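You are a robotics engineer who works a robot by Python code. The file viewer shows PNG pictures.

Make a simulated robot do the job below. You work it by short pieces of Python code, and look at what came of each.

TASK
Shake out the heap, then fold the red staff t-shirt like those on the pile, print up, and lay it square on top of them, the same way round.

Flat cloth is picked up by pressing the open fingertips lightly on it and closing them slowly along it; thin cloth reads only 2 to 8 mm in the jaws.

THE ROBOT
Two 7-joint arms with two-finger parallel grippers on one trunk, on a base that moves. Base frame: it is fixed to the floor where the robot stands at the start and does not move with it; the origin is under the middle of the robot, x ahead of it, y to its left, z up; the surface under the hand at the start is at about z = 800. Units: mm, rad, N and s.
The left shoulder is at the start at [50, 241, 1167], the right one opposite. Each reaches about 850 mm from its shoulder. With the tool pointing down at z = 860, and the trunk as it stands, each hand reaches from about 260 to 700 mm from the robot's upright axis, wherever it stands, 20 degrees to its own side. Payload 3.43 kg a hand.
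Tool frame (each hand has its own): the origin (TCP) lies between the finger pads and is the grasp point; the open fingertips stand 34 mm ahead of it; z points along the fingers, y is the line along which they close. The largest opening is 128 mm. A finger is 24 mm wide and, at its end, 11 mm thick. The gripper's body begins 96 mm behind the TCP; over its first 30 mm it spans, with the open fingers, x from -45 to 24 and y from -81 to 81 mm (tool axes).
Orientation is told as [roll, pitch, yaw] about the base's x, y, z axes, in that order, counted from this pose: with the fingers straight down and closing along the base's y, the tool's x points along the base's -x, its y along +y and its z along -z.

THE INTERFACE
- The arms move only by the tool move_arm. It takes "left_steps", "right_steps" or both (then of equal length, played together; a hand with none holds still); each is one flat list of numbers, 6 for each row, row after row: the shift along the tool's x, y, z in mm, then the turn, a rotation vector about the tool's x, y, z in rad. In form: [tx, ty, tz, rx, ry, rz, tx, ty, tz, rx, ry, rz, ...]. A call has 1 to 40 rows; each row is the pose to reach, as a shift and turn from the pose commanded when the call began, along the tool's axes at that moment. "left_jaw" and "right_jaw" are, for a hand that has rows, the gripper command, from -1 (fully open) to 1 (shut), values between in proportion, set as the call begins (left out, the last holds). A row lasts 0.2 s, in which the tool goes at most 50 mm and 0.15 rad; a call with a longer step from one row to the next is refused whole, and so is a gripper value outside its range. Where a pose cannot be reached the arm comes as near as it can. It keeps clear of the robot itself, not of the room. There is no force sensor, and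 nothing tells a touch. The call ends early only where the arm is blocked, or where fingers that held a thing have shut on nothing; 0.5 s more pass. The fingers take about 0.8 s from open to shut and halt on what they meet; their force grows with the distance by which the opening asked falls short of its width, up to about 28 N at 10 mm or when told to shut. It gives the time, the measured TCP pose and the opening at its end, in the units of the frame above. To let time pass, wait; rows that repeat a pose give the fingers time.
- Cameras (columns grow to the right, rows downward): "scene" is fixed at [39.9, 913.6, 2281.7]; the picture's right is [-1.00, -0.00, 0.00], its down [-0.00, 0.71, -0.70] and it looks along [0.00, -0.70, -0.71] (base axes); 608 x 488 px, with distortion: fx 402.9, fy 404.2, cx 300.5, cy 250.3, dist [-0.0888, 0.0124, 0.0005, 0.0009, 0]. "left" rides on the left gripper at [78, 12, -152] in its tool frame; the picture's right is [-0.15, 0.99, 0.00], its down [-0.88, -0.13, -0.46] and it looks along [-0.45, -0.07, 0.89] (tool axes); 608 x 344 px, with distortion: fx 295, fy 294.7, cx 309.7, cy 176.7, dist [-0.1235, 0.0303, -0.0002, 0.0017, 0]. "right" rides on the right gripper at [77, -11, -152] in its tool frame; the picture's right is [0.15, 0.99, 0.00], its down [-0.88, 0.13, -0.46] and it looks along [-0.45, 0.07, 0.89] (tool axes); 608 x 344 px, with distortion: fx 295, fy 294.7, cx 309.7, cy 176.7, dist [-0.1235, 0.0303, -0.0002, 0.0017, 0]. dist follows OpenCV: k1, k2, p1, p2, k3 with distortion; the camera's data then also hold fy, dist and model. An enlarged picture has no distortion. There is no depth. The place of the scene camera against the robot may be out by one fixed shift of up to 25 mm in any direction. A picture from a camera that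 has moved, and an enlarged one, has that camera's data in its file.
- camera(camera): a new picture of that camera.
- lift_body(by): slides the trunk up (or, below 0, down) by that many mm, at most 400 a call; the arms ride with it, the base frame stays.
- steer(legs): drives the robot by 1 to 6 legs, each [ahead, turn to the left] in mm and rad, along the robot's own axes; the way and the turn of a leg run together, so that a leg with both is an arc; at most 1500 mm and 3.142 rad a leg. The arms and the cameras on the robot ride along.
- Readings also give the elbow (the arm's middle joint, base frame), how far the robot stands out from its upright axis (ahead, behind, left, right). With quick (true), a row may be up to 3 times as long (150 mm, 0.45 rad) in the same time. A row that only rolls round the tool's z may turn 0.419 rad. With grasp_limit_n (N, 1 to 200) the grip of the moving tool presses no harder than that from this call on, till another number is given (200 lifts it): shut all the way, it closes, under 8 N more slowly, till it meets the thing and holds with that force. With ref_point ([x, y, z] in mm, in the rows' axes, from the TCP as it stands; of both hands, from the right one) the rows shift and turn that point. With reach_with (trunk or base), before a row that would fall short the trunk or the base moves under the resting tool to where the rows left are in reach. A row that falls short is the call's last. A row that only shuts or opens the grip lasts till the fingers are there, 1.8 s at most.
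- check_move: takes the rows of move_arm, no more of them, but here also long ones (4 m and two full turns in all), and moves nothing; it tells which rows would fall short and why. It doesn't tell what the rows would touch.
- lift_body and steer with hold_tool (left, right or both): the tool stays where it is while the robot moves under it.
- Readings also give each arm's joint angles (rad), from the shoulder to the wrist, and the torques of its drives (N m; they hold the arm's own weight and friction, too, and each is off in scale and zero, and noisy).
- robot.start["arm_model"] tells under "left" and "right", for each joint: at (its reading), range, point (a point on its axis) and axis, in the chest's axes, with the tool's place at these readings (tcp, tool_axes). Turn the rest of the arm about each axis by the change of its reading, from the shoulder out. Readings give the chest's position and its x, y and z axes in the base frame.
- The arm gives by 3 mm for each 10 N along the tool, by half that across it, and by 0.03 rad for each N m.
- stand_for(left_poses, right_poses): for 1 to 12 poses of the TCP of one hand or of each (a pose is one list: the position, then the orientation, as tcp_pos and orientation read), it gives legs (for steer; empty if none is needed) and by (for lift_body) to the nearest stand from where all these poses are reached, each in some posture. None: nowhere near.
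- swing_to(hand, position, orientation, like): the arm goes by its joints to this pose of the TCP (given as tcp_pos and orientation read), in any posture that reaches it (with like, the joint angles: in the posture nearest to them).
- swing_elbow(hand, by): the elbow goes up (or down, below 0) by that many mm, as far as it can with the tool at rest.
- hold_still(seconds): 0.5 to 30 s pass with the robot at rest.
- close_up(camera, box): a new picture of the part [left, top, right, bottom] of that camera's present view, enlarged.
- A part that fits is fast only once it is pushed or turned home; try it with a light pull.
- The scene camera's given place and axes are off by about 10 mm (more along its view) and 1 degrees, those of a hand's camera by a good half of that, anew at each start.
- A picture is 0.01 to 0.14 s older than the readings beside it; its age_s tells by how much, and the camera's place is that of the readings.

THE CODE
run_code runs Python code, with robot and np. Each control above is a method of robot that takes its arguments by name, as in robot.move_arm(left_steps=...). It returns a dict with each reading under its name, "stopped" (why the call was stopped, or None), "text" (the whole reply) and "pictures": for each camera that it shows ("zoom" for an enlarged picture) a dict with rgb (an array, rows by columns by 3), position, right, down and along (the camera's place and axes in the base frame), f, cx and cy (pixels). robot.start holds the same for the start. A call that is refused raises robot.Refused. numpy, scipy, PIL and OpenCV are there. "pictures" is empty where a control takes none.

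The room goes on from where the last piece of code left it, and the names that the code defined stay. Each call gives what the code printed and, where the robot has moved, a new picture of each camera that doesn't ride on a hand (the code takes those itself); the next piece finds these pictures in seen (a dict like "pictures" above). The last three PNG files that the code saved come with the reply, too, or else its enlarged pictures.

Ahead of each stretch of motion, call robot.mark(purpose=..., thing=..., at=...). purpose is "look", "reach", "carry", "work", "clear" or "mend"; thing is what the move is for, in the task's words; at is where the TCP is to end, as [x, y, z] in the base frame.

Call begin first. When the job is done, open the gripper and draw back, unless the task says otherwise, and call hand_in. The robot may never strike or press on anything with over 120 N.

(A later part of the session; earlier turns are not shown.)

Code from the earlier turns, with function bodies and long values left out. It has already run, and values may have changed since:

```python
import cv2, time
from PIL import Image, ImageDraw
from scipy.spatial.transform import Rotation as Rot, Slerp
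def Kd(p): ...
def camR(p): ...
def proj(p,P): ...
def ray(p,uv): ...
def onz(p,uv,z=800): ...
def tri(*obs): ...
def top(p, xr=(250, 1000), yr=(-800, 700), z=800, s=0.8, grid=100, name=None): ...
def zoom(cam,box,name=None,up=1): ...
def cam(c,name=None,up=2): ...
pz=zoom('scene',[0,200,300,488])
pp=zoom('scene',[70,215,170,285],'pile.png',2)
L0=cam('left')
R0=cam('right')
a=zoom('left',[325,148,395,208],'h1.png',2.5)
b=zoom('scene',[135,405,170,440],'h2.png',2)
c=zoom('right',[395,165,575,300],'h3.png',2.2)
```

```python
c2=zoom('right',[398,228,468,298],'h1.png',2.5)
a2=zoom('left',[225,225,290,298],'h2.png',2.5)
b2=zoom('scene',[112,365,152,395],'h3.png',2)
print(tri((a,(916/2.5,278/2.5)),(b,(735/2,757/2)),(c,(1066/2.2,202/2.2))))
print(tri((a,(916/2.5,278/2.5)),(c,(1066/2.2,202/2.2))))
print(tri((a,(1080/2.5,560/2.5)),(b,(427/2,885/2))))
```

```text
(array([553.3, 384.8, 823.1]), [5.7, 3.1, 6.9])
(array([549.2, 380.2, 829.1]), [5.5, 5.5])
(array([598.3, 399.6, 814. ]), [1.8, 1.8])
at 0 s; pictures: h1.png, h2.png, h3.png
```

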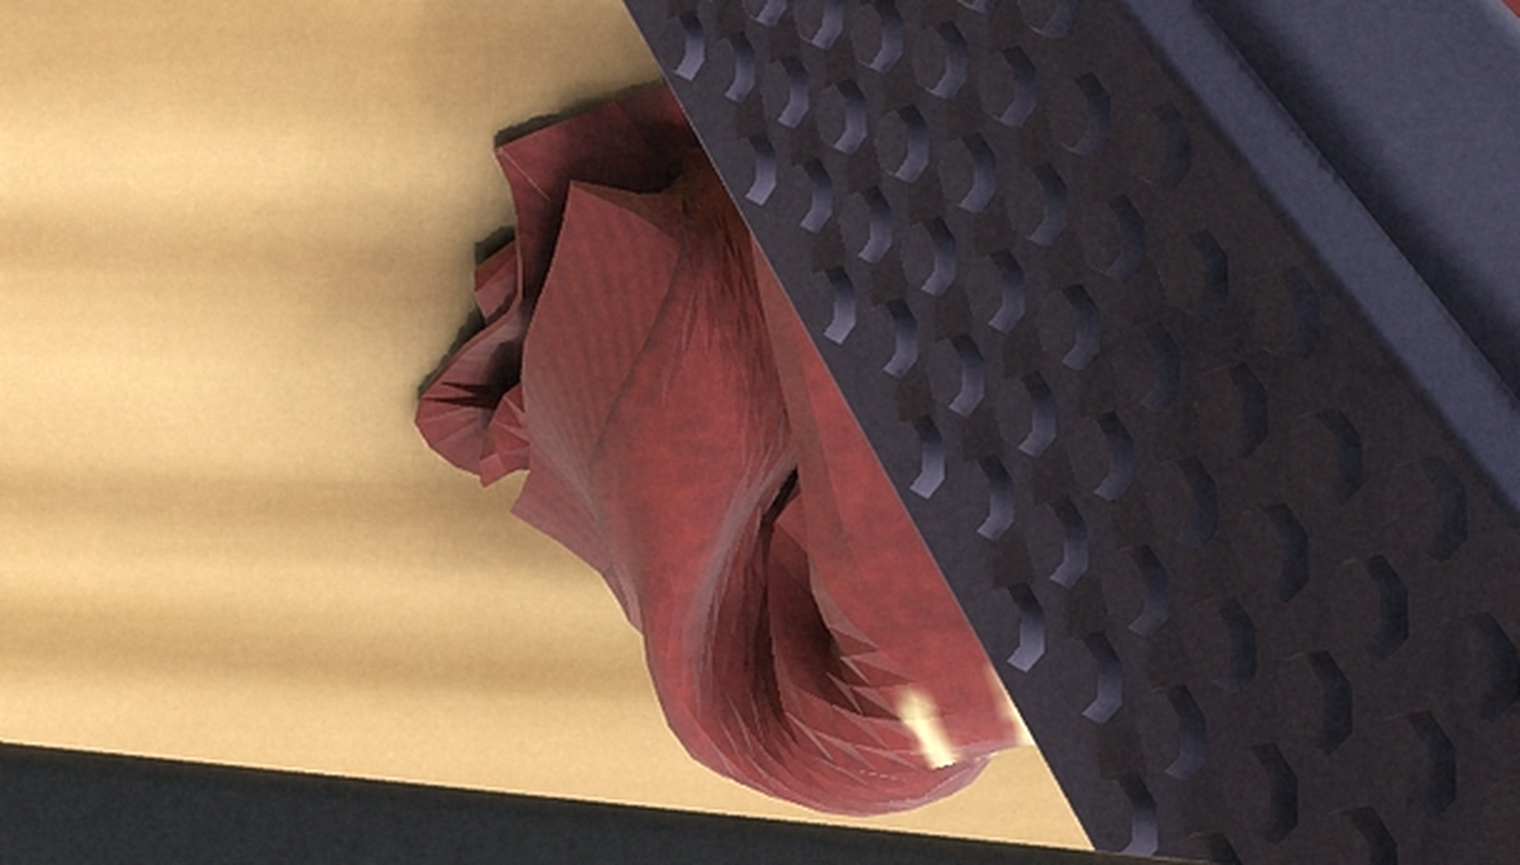

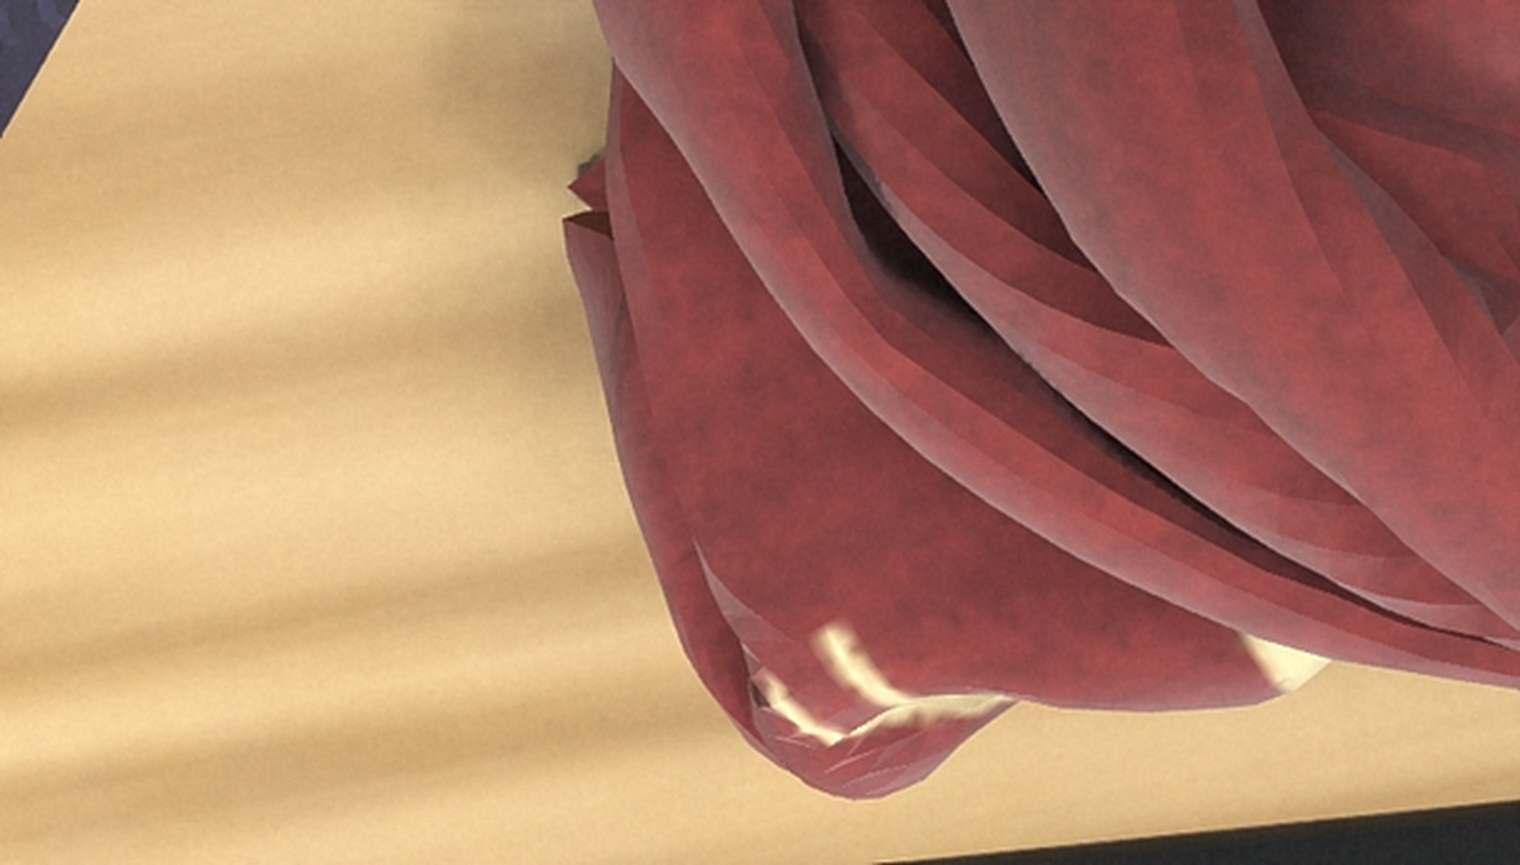

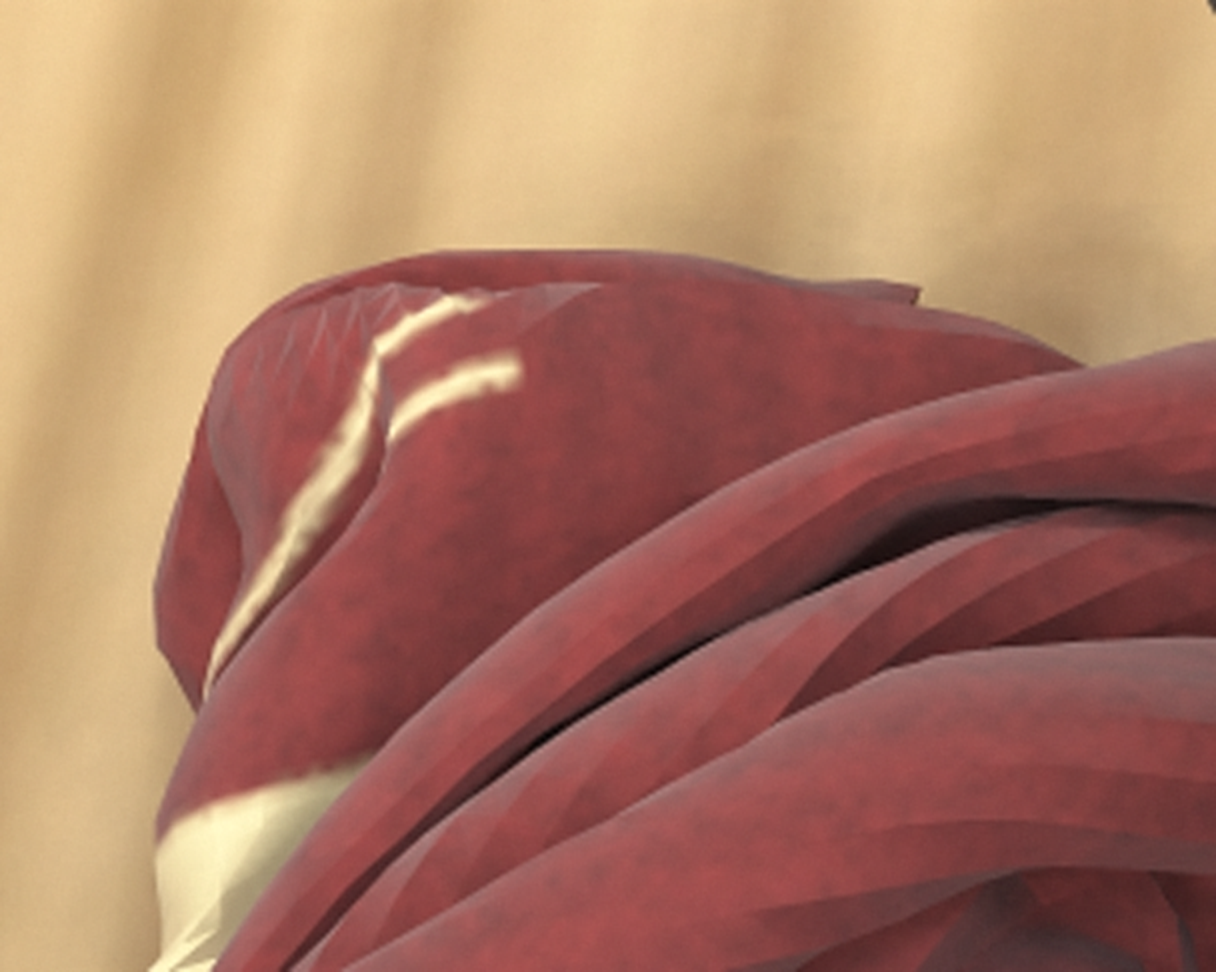

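```python
R00=np.diag([-1.,1,-1])
def RO(roll=0,pitch=0,yaw=0,deg=True): return Rot.from_euler('xyz',[roll,pitch,yaw],degrees=deg).as_matrix()@R00
def ORI(R): return Rot.from_matrix(R@R00).as_euler('xyz')
last=robot.start
def meas(h,r=None):
    r=r or last
    return np.array(r[h+'_tcp_pos'],float),RO(*r[h+'_orientation'],deg=False)
def draw_tips(p,h,name,up=2,w=None):
    P,R=meas(h); w=w or last[h+'_grip_width']/2
    im=cv2.resize(p['rgb'],None,fx=up,fy=up,interpolation=cv2.INTER_CUBIC)
    for s in(-1,1):
        for x in(-12,12):
            pts=proj(p,[P+R@np.array([x,s*w,z]) for z in(34,0,-40)])
            pts=((pts+.5)*up).astype(int)
            cv2.polylines(im,[pts],False,(0,255,0),1)
            for q in pts: cv2.circle(im,tuple(int(v) for v in q),3,(255,255,0),1)
    Image.fromarray(im).save(name)
draw_tips(zoom('left',[140,100,480,290]),'left','h1.png')
draw_tips(zoom('right',[140,100,480,290]),'right','h2.png')
zs=zoom('scene',[140,280,230,420])
im=cv2.resize(zs['rgb'],None,fx=2,fy=2,interpolation=cv2.INTER_CUBIC)
for h in('left','right'):
    P,R=meas(h)
    for s in(-1,1):
        for x in(-12,12):
            for w in (64,75):
                q=proj(zs,P+R@np.array([x,s*w,34]))
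                cv2.circle(im,tuple(int(v) for v in (q+.5)*2),2,(0,255,0),1)
Image.fromarray(im).save('h3.png')
```

```text
at 0 s; pictures: h1.png, h2.png, h3.png
```

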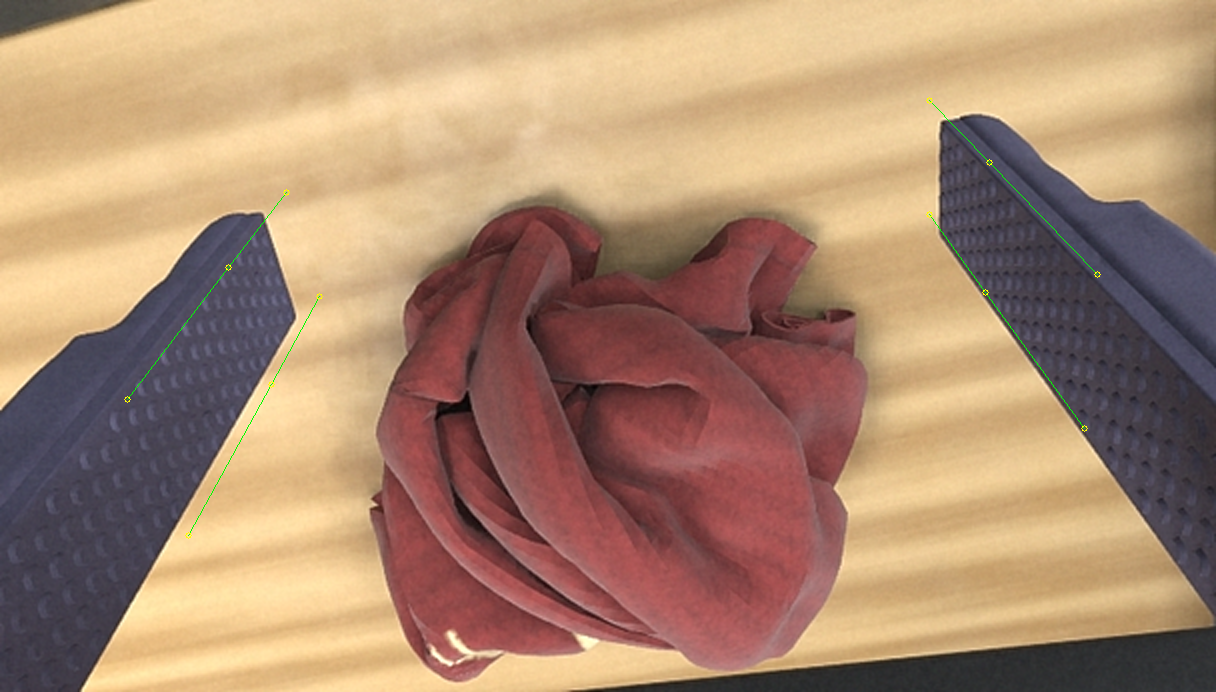

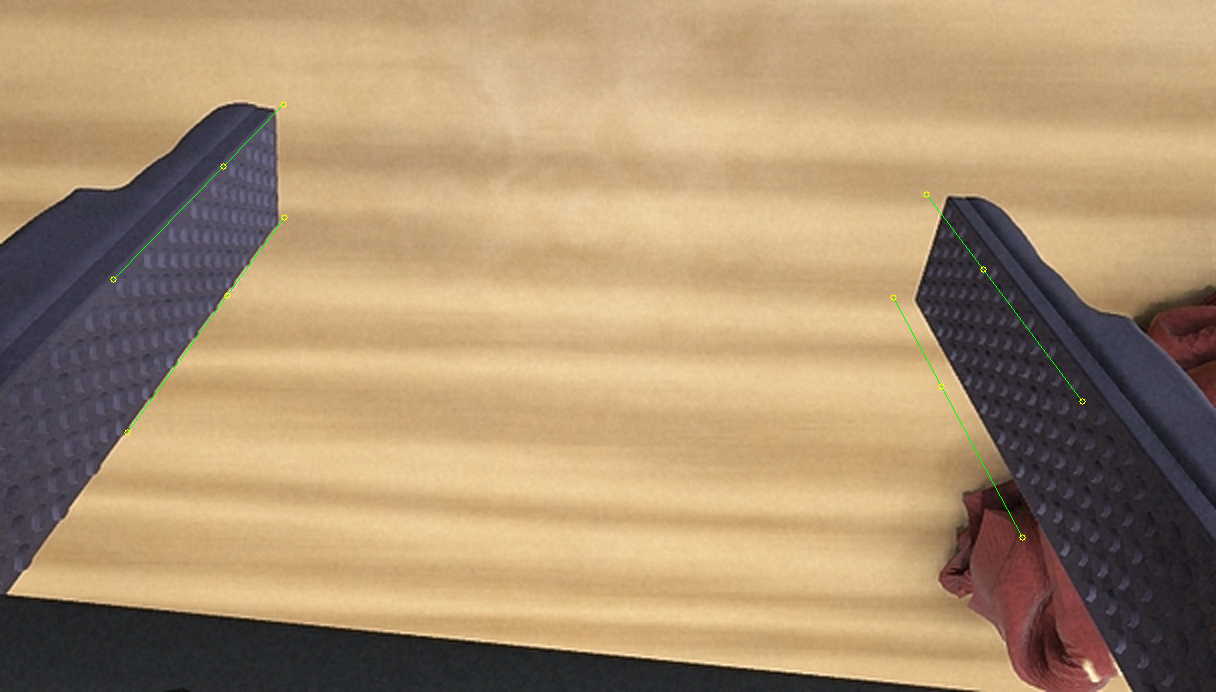

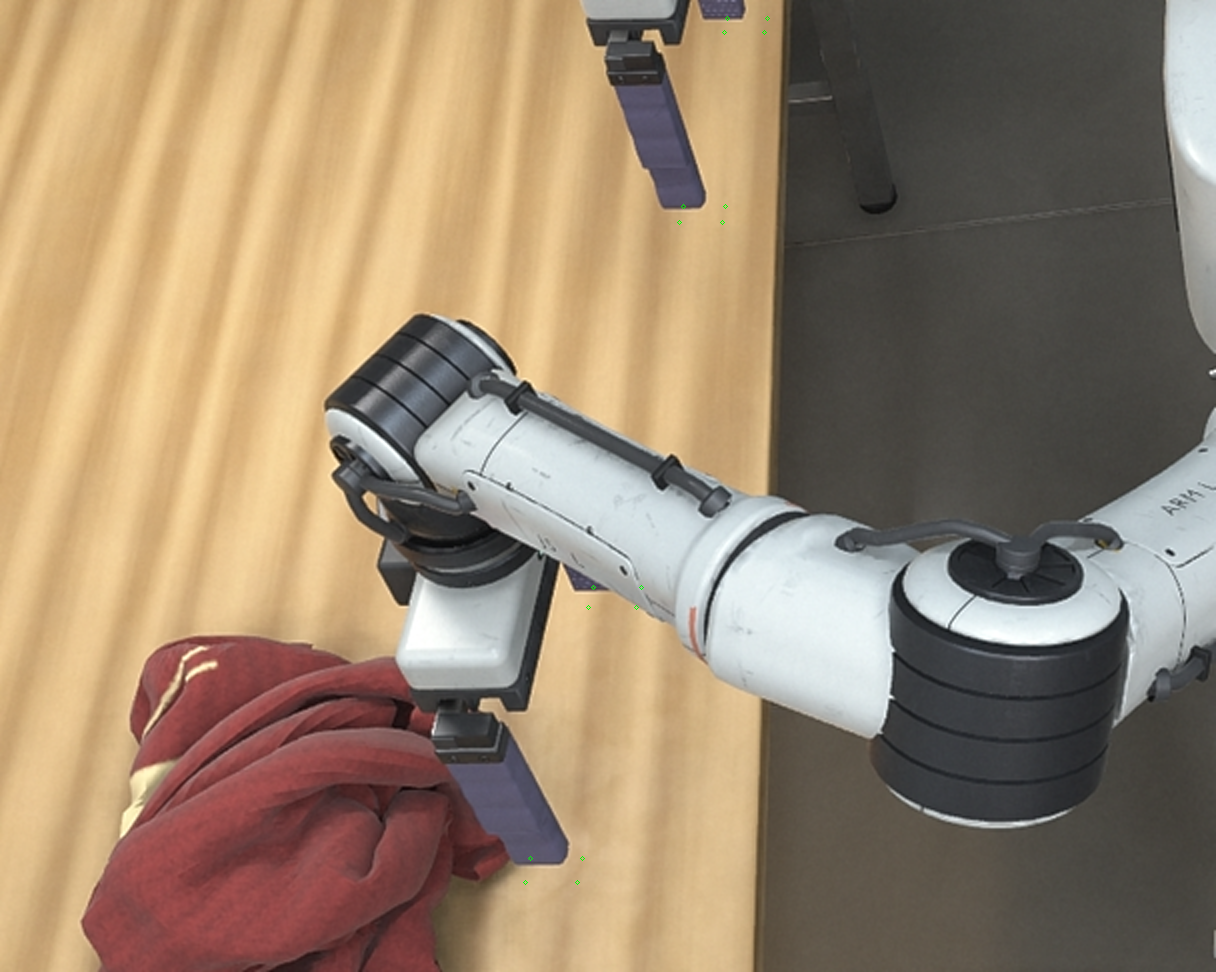

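```python
CMD={h:meas(h) for h in('left','right')}
CMD={h:(CMD[h][0],RO()) for h in CMD}
LOG=[]
def sync(hs=('left','right')):
    for h in hs: CMD[h]=meas(h)
def show(r):
    print('t',r.get('t'),'stopped:',r['stopped'])
    for h in('left','right'):
        print(' ',h,r[h+'_tcp_pos'],np.degrees(r[h+'_orientation']).round(1),'w',r[h+'_grip_width'],'cmd',CMD[h][0],'elb',r[h+'_elbow'],'q',np.round(r[h+'_joint angles'],2).tolist())
    print('  base',r['robot x, y, heading'],'chest',r['chest position'],'out',r['stands out'])
def rel(h,poses):
    P0,R0=CMD[h];out=[]
    for P,R in poses:
        out+=list(R0.T@(np.asarray(P,float)-P0))+list(Rot.from_matrix(R0.T@R).as_rotvec())
    return [round(float(v),4) for v in out]
def dense(start,wps,smooth=0.0,n=60):
    # polyline through waypoints -> dense samples; corners rounded by Chaikin-like blending
    W=[start]+[(np.asarray(P,float),R) for P,R in wps]
    Ps=[];Qs=[]
    for i in range(len(W)-1):
        sl=Slerp([0,1],Rot.from_matrix([W[i][1],W[i+1][1]]))
        t=np.linspace(0,1,n,endpoint=False)
        Ps+=list(W[i][0]+t[:,None]*(W[i+1][0]-W[i][0]));Qs+=list(sl(t).as_quat())
    Ps.append(W[-1][0]);Qs.append(Rot.from_matrix(W[-1][1]).as_quat())
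    Ps=np.array(Ps);Qs=np.array(Qs)
    for i in range(1,len(Qs)):
        if Qs[i]@Qs[i-1]<0:Qs[i]*=-1
    if smooth>0 and len(W)>2:
        k=int(n*smooth)
        def sm(A):
            B=np.concatenate([2*A[0]-A[k:0:-1],A,2*A[-1]-A[-2:-k-2:-1]])
            w=np.ones(2*k+1)/(2*k+1)
            return np.stack([np.convolve(B[:,j],w,'valid') for j in range(A.shape[1])],1)
        Ps=sm(Ps);Qs=sm(Qs)
    return Ps,Rot.from_quat(Qs)
def plan(left=None,right=None,v=45,w=0.14,smooth=0.25,ease=True,nmin=1):
    wp={'left':left,'right':right};D={};cost=None
    for h in wp:
        if wp[h] is None: continue
        Ps,Q=dense(CMD[h],wp[h],smooth);D[h]=(Ps,Q)
        c=np.maximum(np.linalg.norm(np.diff(Ps,axis=0),axis=1)/v,(Q[:-1].inv()*Q[1:]).magnitude()/w)
        cost=c if cost is None else np.maximum(cost,c)
    cost=cost+1e-6
    s=np.r_[0,np.cumsum(cost)]
    if ease and s[-1]>2:
        N=max(int(np.ceil(s[-1]+1.0)),nmin);wt=np.ones(N);wt[0]=.55;wt[-1]=.45
    else:
        N=max(int(np.ceil(s[-1])),nmin);wt=np.ones(N)
    ss=np.cumsum(wt)/wt.sum()*s[-1];idx=np.interp(ss,s,np.arange(len(s)))
    out={}
    for h,(Ps,Q) in D.items():
        sl=Slerp(np.arange(len(Ps)),Q);idx=np.clip(idx,0,len(Ps)-1)
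        out[h]=list(zip(np.stack([np.interp(idx,np.arange(len(Ps)),Ps[:,j]) for j in range(3)],1),sl(idx).as_matrix()))
    return out
def check(pl):
    r=robot.check_move(**{h+'_steps':rel(h,pl[h][:40]) for h in pl});print(r['text']);return r
def run(pl,lj=None,rj=None,quiet=False,**kw):
    global last
    N=len(next(iter(pl.values())))
    for i in range(0,N,40):
        args={h+'_steps':rel(h,pl[h][i:i+40]) for h in pl}
        if lj is not None: args['left_jaw']=float(lj)
        if rj is not None: args['right_jaw']=float(rj)
        r=robot.move_arm(**args,**kw);last=r
        if r['stopped']:
            sync(list(pl));print(r['text']);return r
        for h in pl:
            CMD[h]=(np.array(pl[h][i:i+40][-1][0]),pl[h][i:i+40][-1][1])
            if np.linalg.norm(meas(h)[0]-CMD[h][0])>12: print('OFF',h,r['text'])
    if not quiet: show(r)
    return r
def jw(w): return float(np.clip(1-2*w/128.,-1,1))
def jaws(lw=None,rw=None,n=1,**kw):
    pl={}
    if lw is not None: pl['left']=[CMD['left']]*n
    if rw is not None: pl['right']=[CMD['right']]*n
    return run(pl,None if lw is None else jw(lw),None if rw is None else jw(rw),**kw)
def mark(p,thing,at): robot.mark(purpose=p,thing=thing,at=[float(x) for x in at])
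for uv in [(640,155),(916,278),(765,550),(540,180),(400,335)]: print(onz(a,np.array(uv)/2.5,818))
S0z=zoom('scene',[0,200,300,488]); CAL0=dict(L=L0,R=R0,S=S0z,last=last)
pl=plan(left=[([548,362,900],RO(0,0,-25))]);check(pl)
```

```text
[542.6 354.8 818. ]
[561.  382.5 818. ]
[591.5 364.4 818. ]
[543.9 344.3 818. ]
[559.7 327.9 818. ]
every row is in reach
at 0 s; pictures: scene, 024_zoom.png
```

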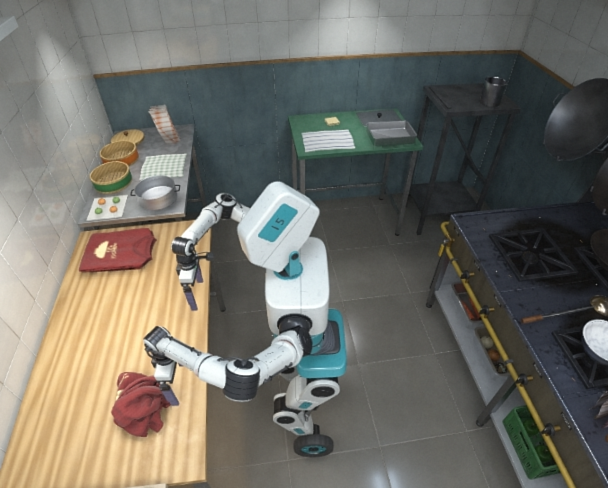

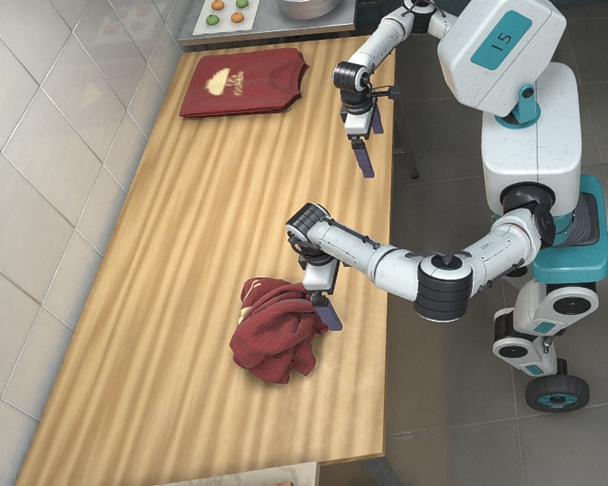

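```python
mark('reach','red staff t-shirt',[556,360,835])
run(plan(left=[([553,361,905],RO(0,0,-30))]),lj=jw(72))
L1=cam('left');S1z=zoom('scene',[0,200,300,488]);CAL1=dict(L=L1,S=S1z,last=last)
l1=zoom('left',[200,80,440,260]);draw_tips(l1,'left','h1.png')
s1=zoom('scene',[125,385,185,445],'h2.png',2)
```

```text
t 1.7 stopped: None
  left [553.6, 360.7, 904.1] [ -0.5   0.1 -30.3] w 71.7 cmd [553. 361. 905.] elb [284.0, 427.0, 1252.0] q [-1.16, 2.46, 0.71, 1.24, 2.12, -1.16, -0.24]
  right [435.5, -67.1, 1067.9] [ 0.1  0.  -0.1] w 128.1 cmd [ 435.5  -67.1 1067.8] elb [329.0, -345.0, 1255.0] q [1.87, 0.4, -1.52, 1.65, -1.28, 1.71, -1.87]
  base [2.9, 1.2, 0.0] chest [-0.0, -0.0, 1167.1] out [610.0, 280.0, 500.0, 400.0]
at 2 s; pictures: scene, h1.png, h2.png
```

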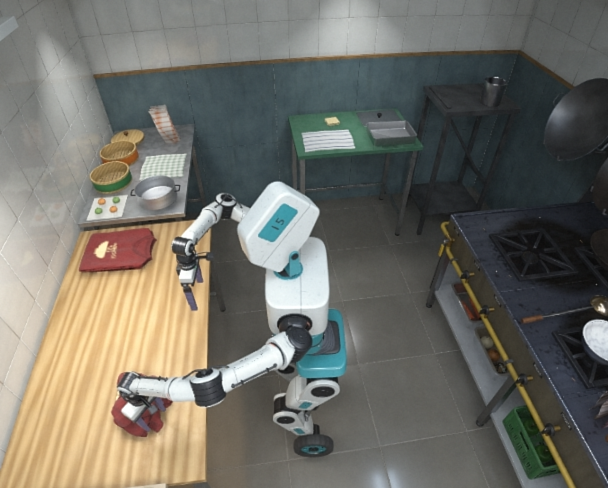

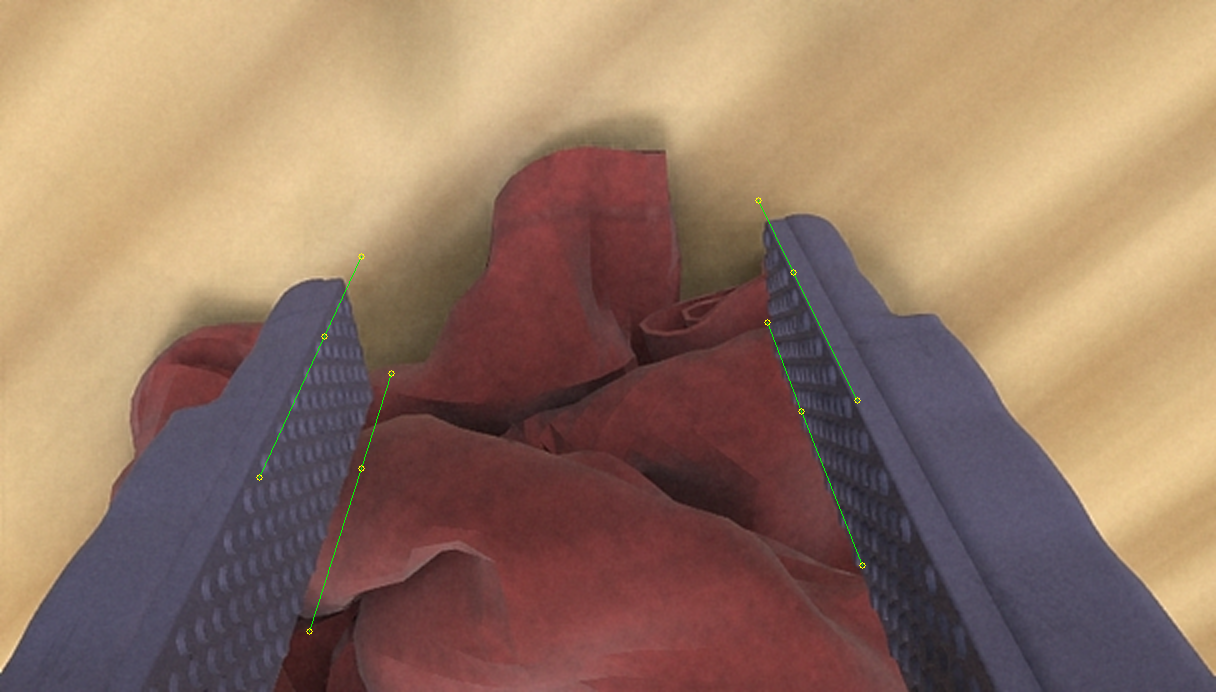

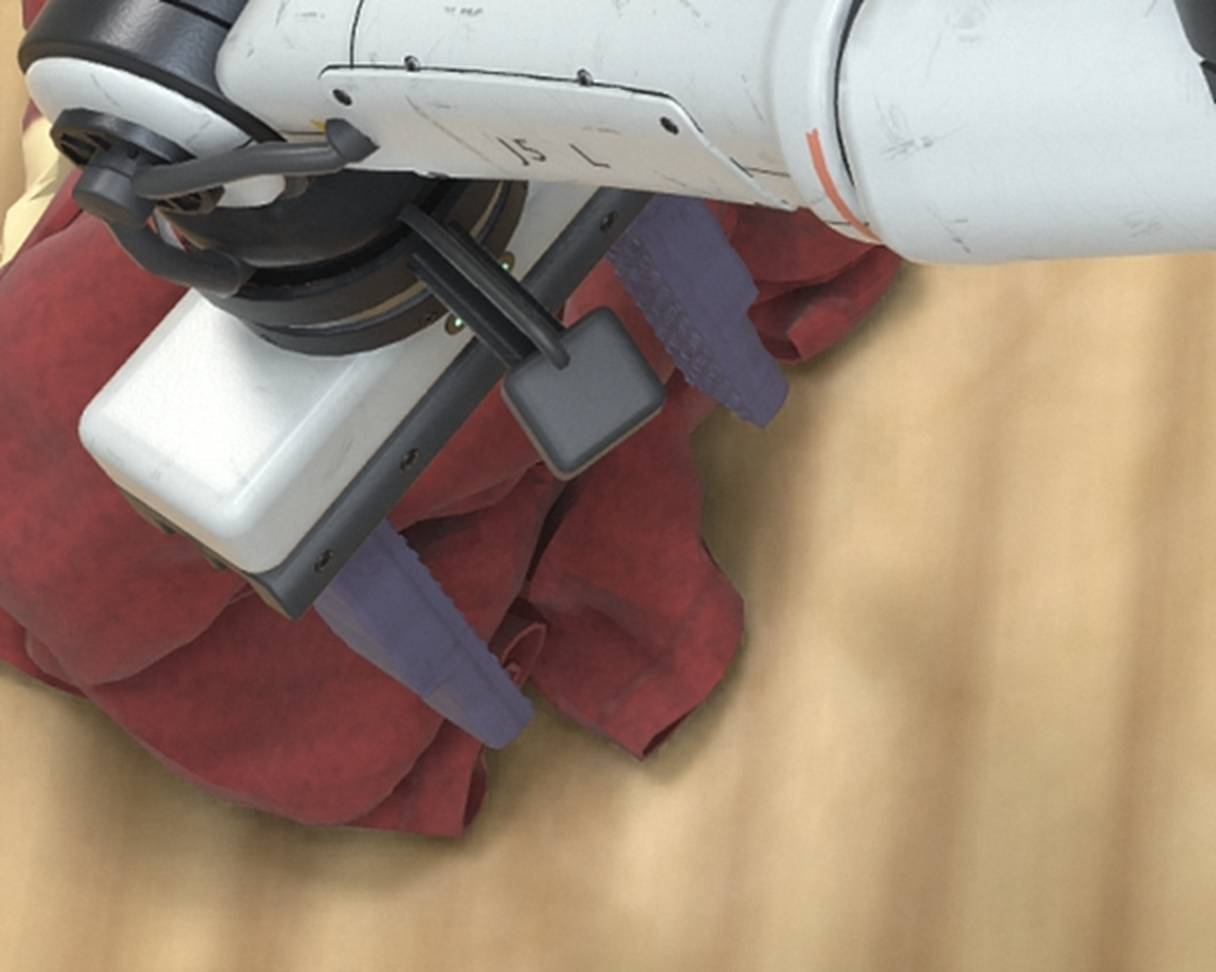

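```python
print(tri((a,(916/2.5,278/2.5)),(l1,(665/2,151/2))), tri((s1,(645/2,757/2)),(l1,(665/2,151/2))))
for uv in [(665,151),(495,200),(580,148),(680,290),(580,215)]: print(onz(l1,np.array(uv)/2,815))
AM=robot.start['arm_model']
def fk(h,q,full=False):
    m=AM[h];T=np.eye(4);pts=[];axs=[]
    for i in range(7):
        p=np.array(m['point'][i]);ax=np.array(m['axis'][i]);ax=ax/np.linalg.norm(ax)
        pts.append(T[:3,:3]@p+T[:3,3]);axs.append(T[:3,:3]@ax)
        Rm=Rot.from_rotvec(ax*(q[i]-m['at'][i])).as_matrix();M=np.eye(4);M[:3,:3]=Rm;M[:3,3]=p-Rm@p;T=T@M
    P=T[:3,:3]@np.array(m['tcp'])+T[:3,3];R=T[:3,:3]@np.array(m['tool_axes']).T
    return (P,R,np.array(pts),np.array(axs)) if full else (P,R)
print(fk('left',last['left_joint angles'])[0]+last['chest position'])
for h in AM: 
    P,R,pts,axs=fk(h,np.zeros(7),True);print(h,P,R.round(2).tolist(),pts,axs.round(2).tolist())
sv=CMD['left']
check(plan(left=[([556,362,837],RO(0,0,-30)),([556,340,1050],RO(0,-20,-30)),([540,230,1400],RO(0,-70,-25)),([520,150,1680],RO(0,-90,-20))]))
```

```text
(array([558.9, 383.2, 819.4]), [1.6, 1.6]) (array([558.1, 384. , 816.7]), [0.2, 0.2])
[558.7 383.8 815. ]
[543.6 346.6 815. ]
[546.3 369.4 815. ]
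[588.1 366.6 815. ]
[558.6 359.6 815. ]
[553.6 360.5 904. ]
left [  50.2  241.2 -846. ] [[-1.0, 0.0, -0.0], [0.0, 1.0, 0.0], [0.0, 0.0, -1.0]] [[  50.   176.7    0. ]
 [  50.   241.1    0. ]
 [  50.   241.   -93.1]
 [  70.1  241.1 -310.1]
 [  50.1  241.1 -406. ]
 [  50.2  241.2 -610. ]
 [  50.1  241.2 -665. ]] [[0.0, -1.0, 0.0], [1.0, 0.0, -0.0], [0.0, -0.0, 1.0], [-0.0, -1.0, -0.0], [0.0, -0.0, 1.0], [-0.0, -1.0, -0.0], [0.0, -0.0, 1.0]]
right [  50.  -241.2 -845.9] [[-1.0, -0.0, 0.0], [-0.0, 1.0, -0.0], [-0.0, -0.0, -1.0]] [[  50.  -176.8    0. ]
 [  50.  -241.2    0. ]
 [  50.  -241.2  -93. ]
 [  70.  -241.2 -310. ]
 [  50.  -241.2 -405.9]
 [  49.9 -241.2 -609.9]
 [  50.  -241.3 -664.9]] [[0.0, -1.0, 0.0], [-1.0, 0.0, -0.0], [0.0, -0.0, -1.0], [0.0, -1.0, 0.0], [0.0, -0.0, -1.0], [0.0, -1.0, 0.0], [0.0, -0.0, -1.0]]
left hand would fall short: row 21, 22 (row 21: joint 2 at its end (1 is at the shoulder); short by 42.0 mm and 0.052 rad; another posture of the arm reaches the last pose; with reach_with the robot looks for a place from which the rows are in reach)
at 2 s; pictures: scene
```

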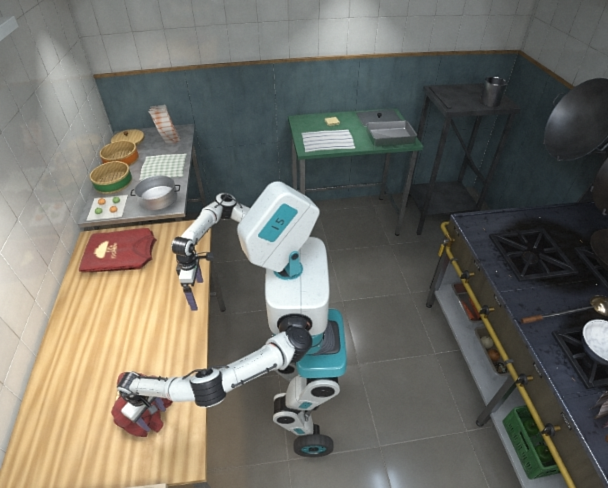

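```python
from scipy.optimize import least_squares
QLO=np.array(AM['left']['range'])[:,0];QHI=np.array(AM['left']['range'])[:,1]
def tochest(P,R,base=None,cz=None):
    if base is None:
        A=np.array(last['chest axes']).T;c=np.array(last['chest position'],float)
    else:
        A=Rot.from_euler('z',base[2]).as_matrix();c=np.array([base[0],base[1],last['chest position'][2]],float)
    if cz is not None:c[2]=cz
    return A.T@(np.asarray(P,float)-c),A.T@R
def ik(h,P,R,q0,base=None,cz=None,wq=0.3,m=0.03):
    Pc,Rc=tochest(P,R,base,cz);q0=np.clip(np.array(q0,float),QLO+m+1e-3,QHI-m-1e-3)
    def f(q):
        p,r=fk(h,q);return np.r_[p-Pc,200*Rot.from_matrix(r@Rc.T).as_rotvec(),wq*(q-q0)]
    s=least_squares(f,q0,bounds=(QLO+m,QHI-m),max_nfev=60);return s.x,np.linalg.norm(s.fun[:6])
mark('reach','red staff t-shirt',[556,360,836])
run(plan(left=[([556,361,836],RO(0,0,-30))],v=30))
jaws(lw=0)
zoom('left',[200,80,440,260],'h1.png',2)
```

```text
OFF left t: 2.7
left_tcp_pos: [553.6, 361.4, 864.5]
left_orientation: [0.002, -0.002, -0.527]
left_grip_width: 71.7
left_joint angles: [-1.162, 2.56, 0.487, 1.229, 2.293, -0.979, -0.3]
left_joint torques: [13.78, 2.03, 3.8, -3.37, -0.12, 0.19, 0.09]
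left_elbow: [300.0, 403.0, 1256.0]
left hand out of reach, approached as far as the arm can: row 3 (row 3: joint 1, 2 at its end (1 is at the shoulder); short by 18.0 mm and 0.0 rad)
right_tcp_pos: [435.3, -66.9, 1068.0]
right_orientation: [0.002, 0.0, -0.002]
right_grip_width: 128.1
right_joint angles: [1.873, 0.403, -1.522, 1.646, -1.279, 1.712, -1.871]
right_joint torques: [13.75, 0.7, 7.03, -1.08, 0.09, -0.16, -0.02]
right_elbow: [329.0, -344.0, 1255.0]
left joints allow a turn about the tool's z of: [2.618, -3.316]
trunk travel left (down, up): [-338.0, 63.0]
robot x, y, heading: [2.9, 1.2, 0.0]
stands out: [610.0, 280.0, 470.0, 400.0]
chest position: [-0.2, 0.1, 1167.6]
chest axes: [[1.0, 0.0, 0.0002], [0.0, 1.0, -0.0001], [-0.0002, 0.0001, 1.0]]
t 2.7 stopped: None
  left [553.6, 361.4, 864.5] [  0.1  -0.1 -30.2] w 71.7 cmd [556. 361. 836.] elb [300.0, 403.0, 1256.0] q [-1.16, 2.56, 0.49, 1.23, 2.29, -0.98, -0.3]
  right [435.3, -66.9, 1068.0] [ 0.1  0.  -0.1] w 128.1 cmd [ 435.5  -67.1 1067.8] elb [329.0, -344.0, 1255.0] q [1.87, 0.4, -1.52, 1.65, -1.28, 1.71, -1.87]
  base [2.9, 1.2, 0.0] chest [-0.2, 0.1, 1167.6] out [610.0, 280.0, 470.0, 400.0]
OFF left t: 3.6
left_tcp_pos: [553.8, 360.7, 864.5]
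left_orientation: [0.003, -0.002, -0.525]
left_grip_width: 0.0
left_joint angles: [-1.162, 2.56, 0.489, 1.23, 2.29, -0.979, -0.298]
left_joint torques: [13.31, 2.08, 3.4, -3.6, 0.01, 0.09, 0.05]
left_elbow: [300.0, 403.0, 1256.0]
right_tcp_pos: [435.5, -67.1, 1067.8]
right_orientation: [0.002, 0.0, -0.002]
right_grip_width: 128.1
right_joint angles: [1.871, 0.403, -1.522, 1.646, -1.279, 1.712, -1.871]
right_joint torques: [14.45, 0.7, 7.29, -1.46, 0.17, -0.11, -0.04]
right_elbow: [329.0, -345.0, 1255.0]
left joints allow a turn about the tool's z of: [2.618, -3.316]
trunk travel left (down, up): [-338.0, 63.0]
robot x, y, heading: [2.9, 1.2, 0.0]
stands out: [610.0, 280.0, 470.0, 400.0]
chest position: [-0.0, -0.0, 1167.5]
chest axes: [[1.0, 0.0, 0.0], [0.0, 1.0, 0.0], [0.0, 0.0, 1.0]]
t 3.6 stopped: None
  left [553.8, 360.7, 864.5] [  0.2  -0.1 -30.1] w 0.0 cmd [556. 361. 836.] elb [300.0, 403.0, 1256.0] q [-1.16, 2.56, 0.49, 1.23, 2.29, -0.98, -0.3]
  right [435.5, -67.1, 1067.8] [ 0.1  0.  -0.1] w 128.1 cmd [ 435.5  -67.1 1067.8] elb [329.0, -345.0, 1255.0] q [1.87, 0.4, -1.52, 1.65, -1.28, 1.71, -1.87]
  base [2.9, 1.2, 0.0] chest [-0.0, -0.0, 1167.5] out [610.0, 280.0, 470.0, 400.0]
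at 4 s; pictures: scene, h1.png
```

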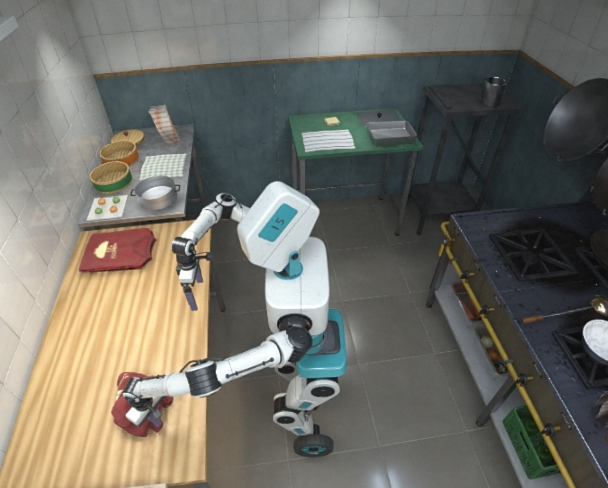

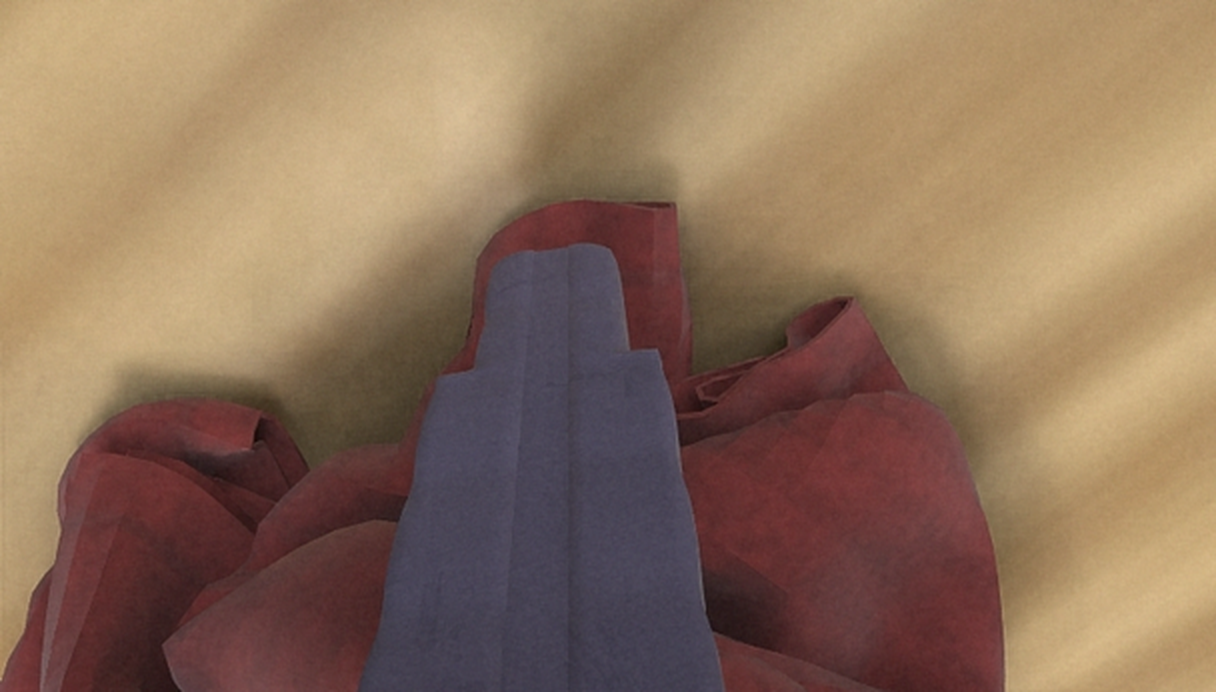

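```python
class Short(Exception): pass
def run(pl,lj=None,rj=None,quiet=False,pre=True,tol=10,**kw):
    global last
    N=len(next(iter(pl.values())))
    for i in range(0,N,40):
        args={h+'_steps':rel(h,pl[h][i:i+40]) for h in pl}
        if pre and N>1 and not kw.get('reach_with'):
            c=robot.check_move(**args)
            if 'every row is in reach' not in c['text']: raise Short('precheck: '+c['text'])
        if lj is not None: args['left_jaw']=float(lj)
        if rj is not None: args['right_jaw']=float(rj)
        r=robot.move_arm(**args,**kw);last=r
        if r['stopped'] or 'out of reach' in r['text']:
            sync(list(pl));print(r['text']);raise Short(str(r['stopped']))
        for h in pl:
            CMD[h]=(np.array(pl[h][i:i+40][-1][0]),pl[h][i:i+40][-1][1])
            if np.linalg.norm(meas(h)[0]-CMD[h][0])>tol: print(r['text']);raise Short('off '+h)
    if not quiet: show(r)
    return r
def body(by,**kw):
    global last
    last=robot.lift_body(by=by,**kw);sync();show(last);return last
def steer(legs,**kw):
    global last
    last=robot.steer(legs=legs,**kw);sync();show(last);return last
sync(['left'])
mark('mend','red staff t-shirt',[554,361,837])
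jaws(lw=72,quiet=True)
body(-27)
zoom('left',[200,80,440,260],'h1.png',2)
```

```text
t 5.9 stopped: None
  left [553.5, 361.0, 837.3] [  0.2  -0.1 -30.1] w 72.0 cmd [553.5 361.  837.3] elb [300.0, 403.0, 1230.0] q [-1.16, 2.56, 0.49, 1.23, 2.29, -0.98, -0.3]
  right [435.5, -67.0, 1041.1] [ 0.1  0.  -0.1] w 128.1 cmd [ 435.5  -67.  1041.1] elb [330.0, -345.0, 1229.0] q [1.87, 0.4, -1.52, 1.65, -1.28, 1.71, -1.87]
  base [2.9, 1.2, 0.0] chest [0.0, -0.0, 1141.2] out [610.0, 280.0, 470.0, 400.0]
at 6 s; pictures: scene, h1.png
```

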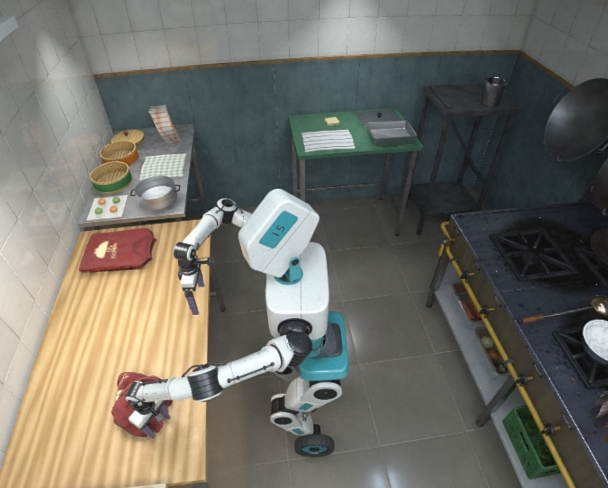

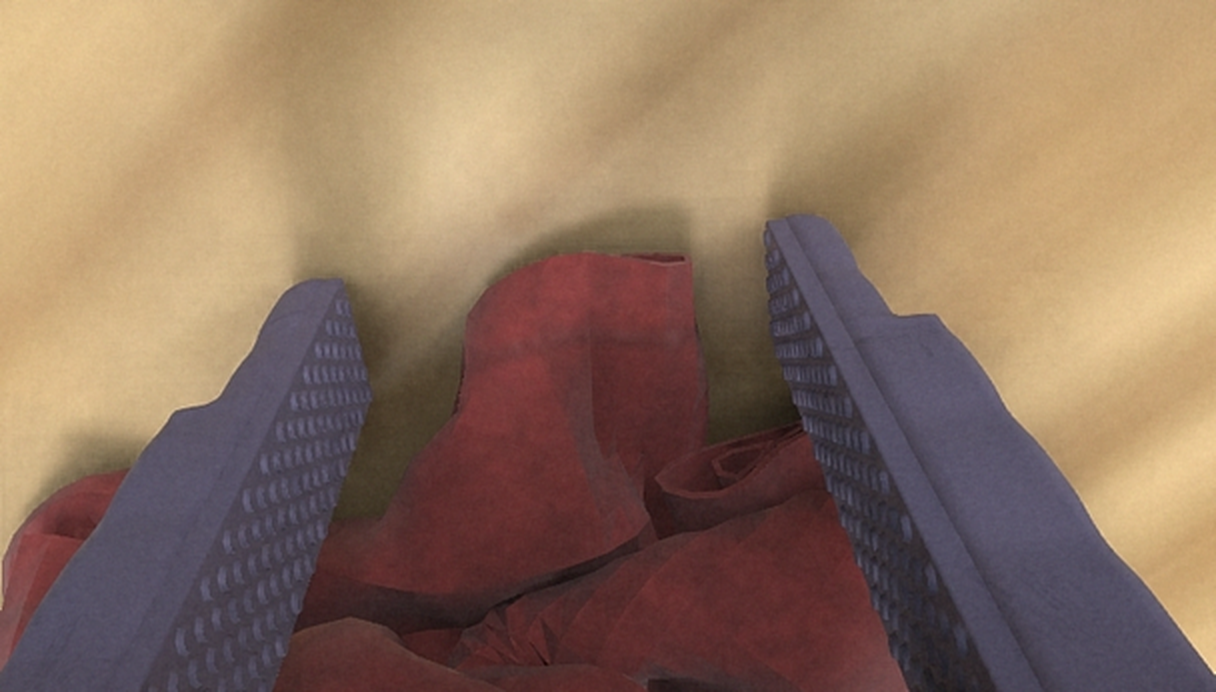

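```python
print(last['left_joint torques'])
L2=cam('left');CAL2=dict(L=L2,last=last)
mark('reach','red staff t-shirt',[554,361,837])
jaws(lw=0)
print(last['left_joint torques'])
zoom('left',[200,80,440,260],'h1.png',2)
for P,R in [([520,180,1620],RO(0,-90,-20)),([520,180,1620],RO(0,-70,-20)),([540,200,1500],RO(0,-60,-20))]:
  for q0 in ([1.87,.4,-1.5,1.6,-1.28,1.7,-1.8],[1.87,.4,-1.5,1.6,1.8,-1.,1.3],[2,.5,-.5,1.,0,0,0],[1.87,.4,-1.5,1.6,1.8,-1.,-1.3]):
    q,e=ik('left',P,R,q0);print(P,q.round(2).tolist(),round(e,1))
```

```text
[13.05, 2.27, 3.25, -3.54, -0.03, 0.28, 0.03]
t 7.6 stopped: None
  left [553.5, 361.1, 837.3] [  0.2  -0.1 -30.1] w 4.8 cmd [553.5 361.  837.3] elb [300.0, 403.0, 1230.0] q [-1.16, 2.56, 0.49, 1.23, 2.29, -0.98, -0.3]
  right [435.6, -67.2, 1040.8] [ 0.1  0.  -0.1] w 128.1 cmd [ 435.5  -67.  1041.1] elb [330.0, -345.0, 1228.0] q [1.87, 0.4, -1.52, 1.65, -1.28, 1.71, -1.87]
  base [2.9, 1.2, 0.0] chest [0.0, -0.0, 1141.2] out [610.0, 280.0, 470.0, 400.0]
[13.43, 2.55, 3.4, -3.12, -0.06, 0.16, 0.09]
[520, 180, 1620] [2.5, 0.56, -1.26, 1.11, -1.7, 1.13, -2.73] 0.0
[520, 180, 1620] [2.41, 0.53, -1.07, 1.11, 1.31, -1.22, 0.39] 0.0
[520, 180, 1620] [2.17, 0.28, -0.42, 1.11, 0.8, -1.52, 0.22] 0.0
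[520, 180, 1620] [2.54, 0.57, -1.33, 1.11, 1.49, -1.1, 0.42] 0.0
[520, 180, 1620] [2.62, 0.29, -1.28, 0.58, -1.57, 1.45, -2.97] 15.8
[520, 180, 1620] [2.64, 0.05, -0.4, 0.13, 0.73, -1.55, -0.12] 4.2
[520, 180, 1620] [2.67, 0.08, -0.95, 0.13, 1.28, -1.52, -0.1] 4.2
[520, 180, 1620] [2.69, 0.09, -1.35, 0.13, 1.67, -1.49, -0.1] 4.2
[540, 200, 1500] [2.47, 0.5, -1.31, 0.93, -1.5, 1.54, -2.9] 0.0
[540, 200, 1500] [2.44, 0.49, -1.24, 0.93, 1.58, -1.57, 0.24] 0.0
[540, 200, 1500] [2.19, 0.31, -0.54, 0.93, 0.97, -1.86, 0.16] 0.0
[540, 200, 1500] [2.56, 0.51, -1.51, 0.93, 1.8, -1.46, 0.23] 0.0
at 8 s; pictures: scene, h1.png
```

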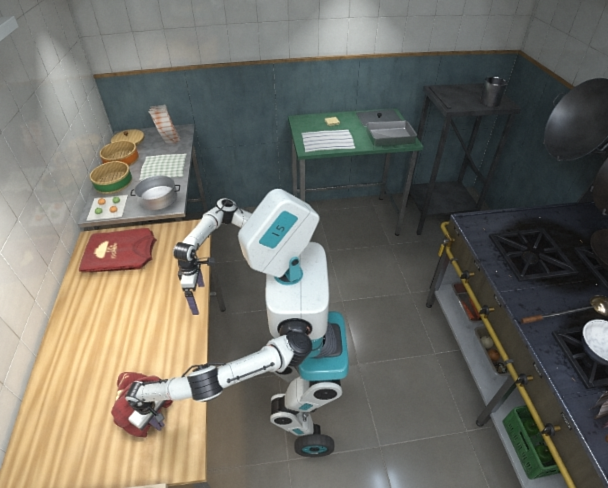

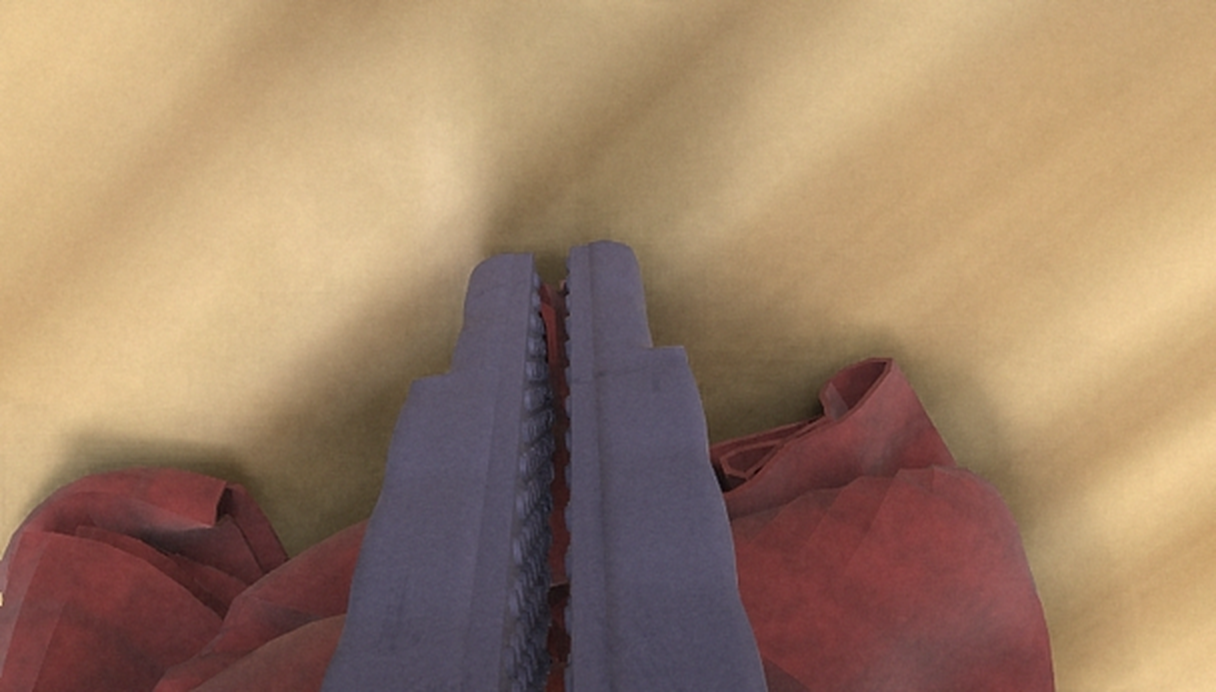

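```python
mark('work','shake out the heap',[560,170,1720])
body(85)
run(plan(left=[([570,320,1150],RO(0,-25,-28))]))
P,R=np.array([560,170,1720.]),RO(0,-90,-20)
q,e=ik('left',P,R,[2.41, 0.53, -1.07, 1.11, 1.31, -1.22, 0.39]);print(q,e)
zoom('scene',[40,250,260,470],'h1.png',1.5)
try:
    last=robot.swing_to(hand='left',position=P.tolist(),orientation=ORI(R).tolist(),like=q.tolist());sync(['left']);show(last)
except robot.Refused as ex: print(ex)
```

```text
t 9.2 stopped: None
  left [553.7, 360.6, 921.7] [  0.2  -0.1 -30.1] w 4.8 cmd [553.7 360.6 921.7] elb [300.0, 404.0, 1314.0] q [-1.16, 2.56, 0.49, 1.23, 2.29, -0.98, -0.3]
  right [435.6, -67.0, 1125.1] [ 0.1  0.1 -0.1] w 128.1 cmd [ 435.6  -67.  1125.1] elb [329.0, -345.0, 1314.0] q [1.87, 0.4, -1.52, 1.65, -1.28, 1.71, -1.87]
  base [2.9, 1.2, 0.0] chest [0.2, -0.0, 1225.6] out [610.0, 280.0, 470.0, 400.0]
t 11.7 stopped: None
  left [569.9, 321.0, 1151.0] [ -0.2 -25.  -28. ] w 4.8 cmd [ 570.  320. 1150.] elb [197.0, 460.0, 1390.0] q [-0.65, 2.32, 0.63, 1.51, 2.22, -1.02, -0.14]
  right [435.5, -67.0, 1125.8] [ 0.1  0.  -0.1] w 128.1 cmd [ 435.6  -67.  1125.1] elb [329.0, -345.0, 1314.0] q [1.87, 0.4, -1.52, 1.64, -1.28, 1.71, -1.87]
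  base [2.9, 1.2, 0.0] chest [0.0, 0.1, 1225.1] out [600.0, 280.0, 530.0, 400.0]
[ 2.4  0.4 -1.1  0.8  1.3 -1.2  0.3] 0.0004900076642694994
solution.py:74: UserWarning: Gimbal lock detected. Setting third angle to zero since it is not possible to uniquely determine all angles.
it found no way there; nothing moved
at 12 s; pictures: scene, h1.png
```

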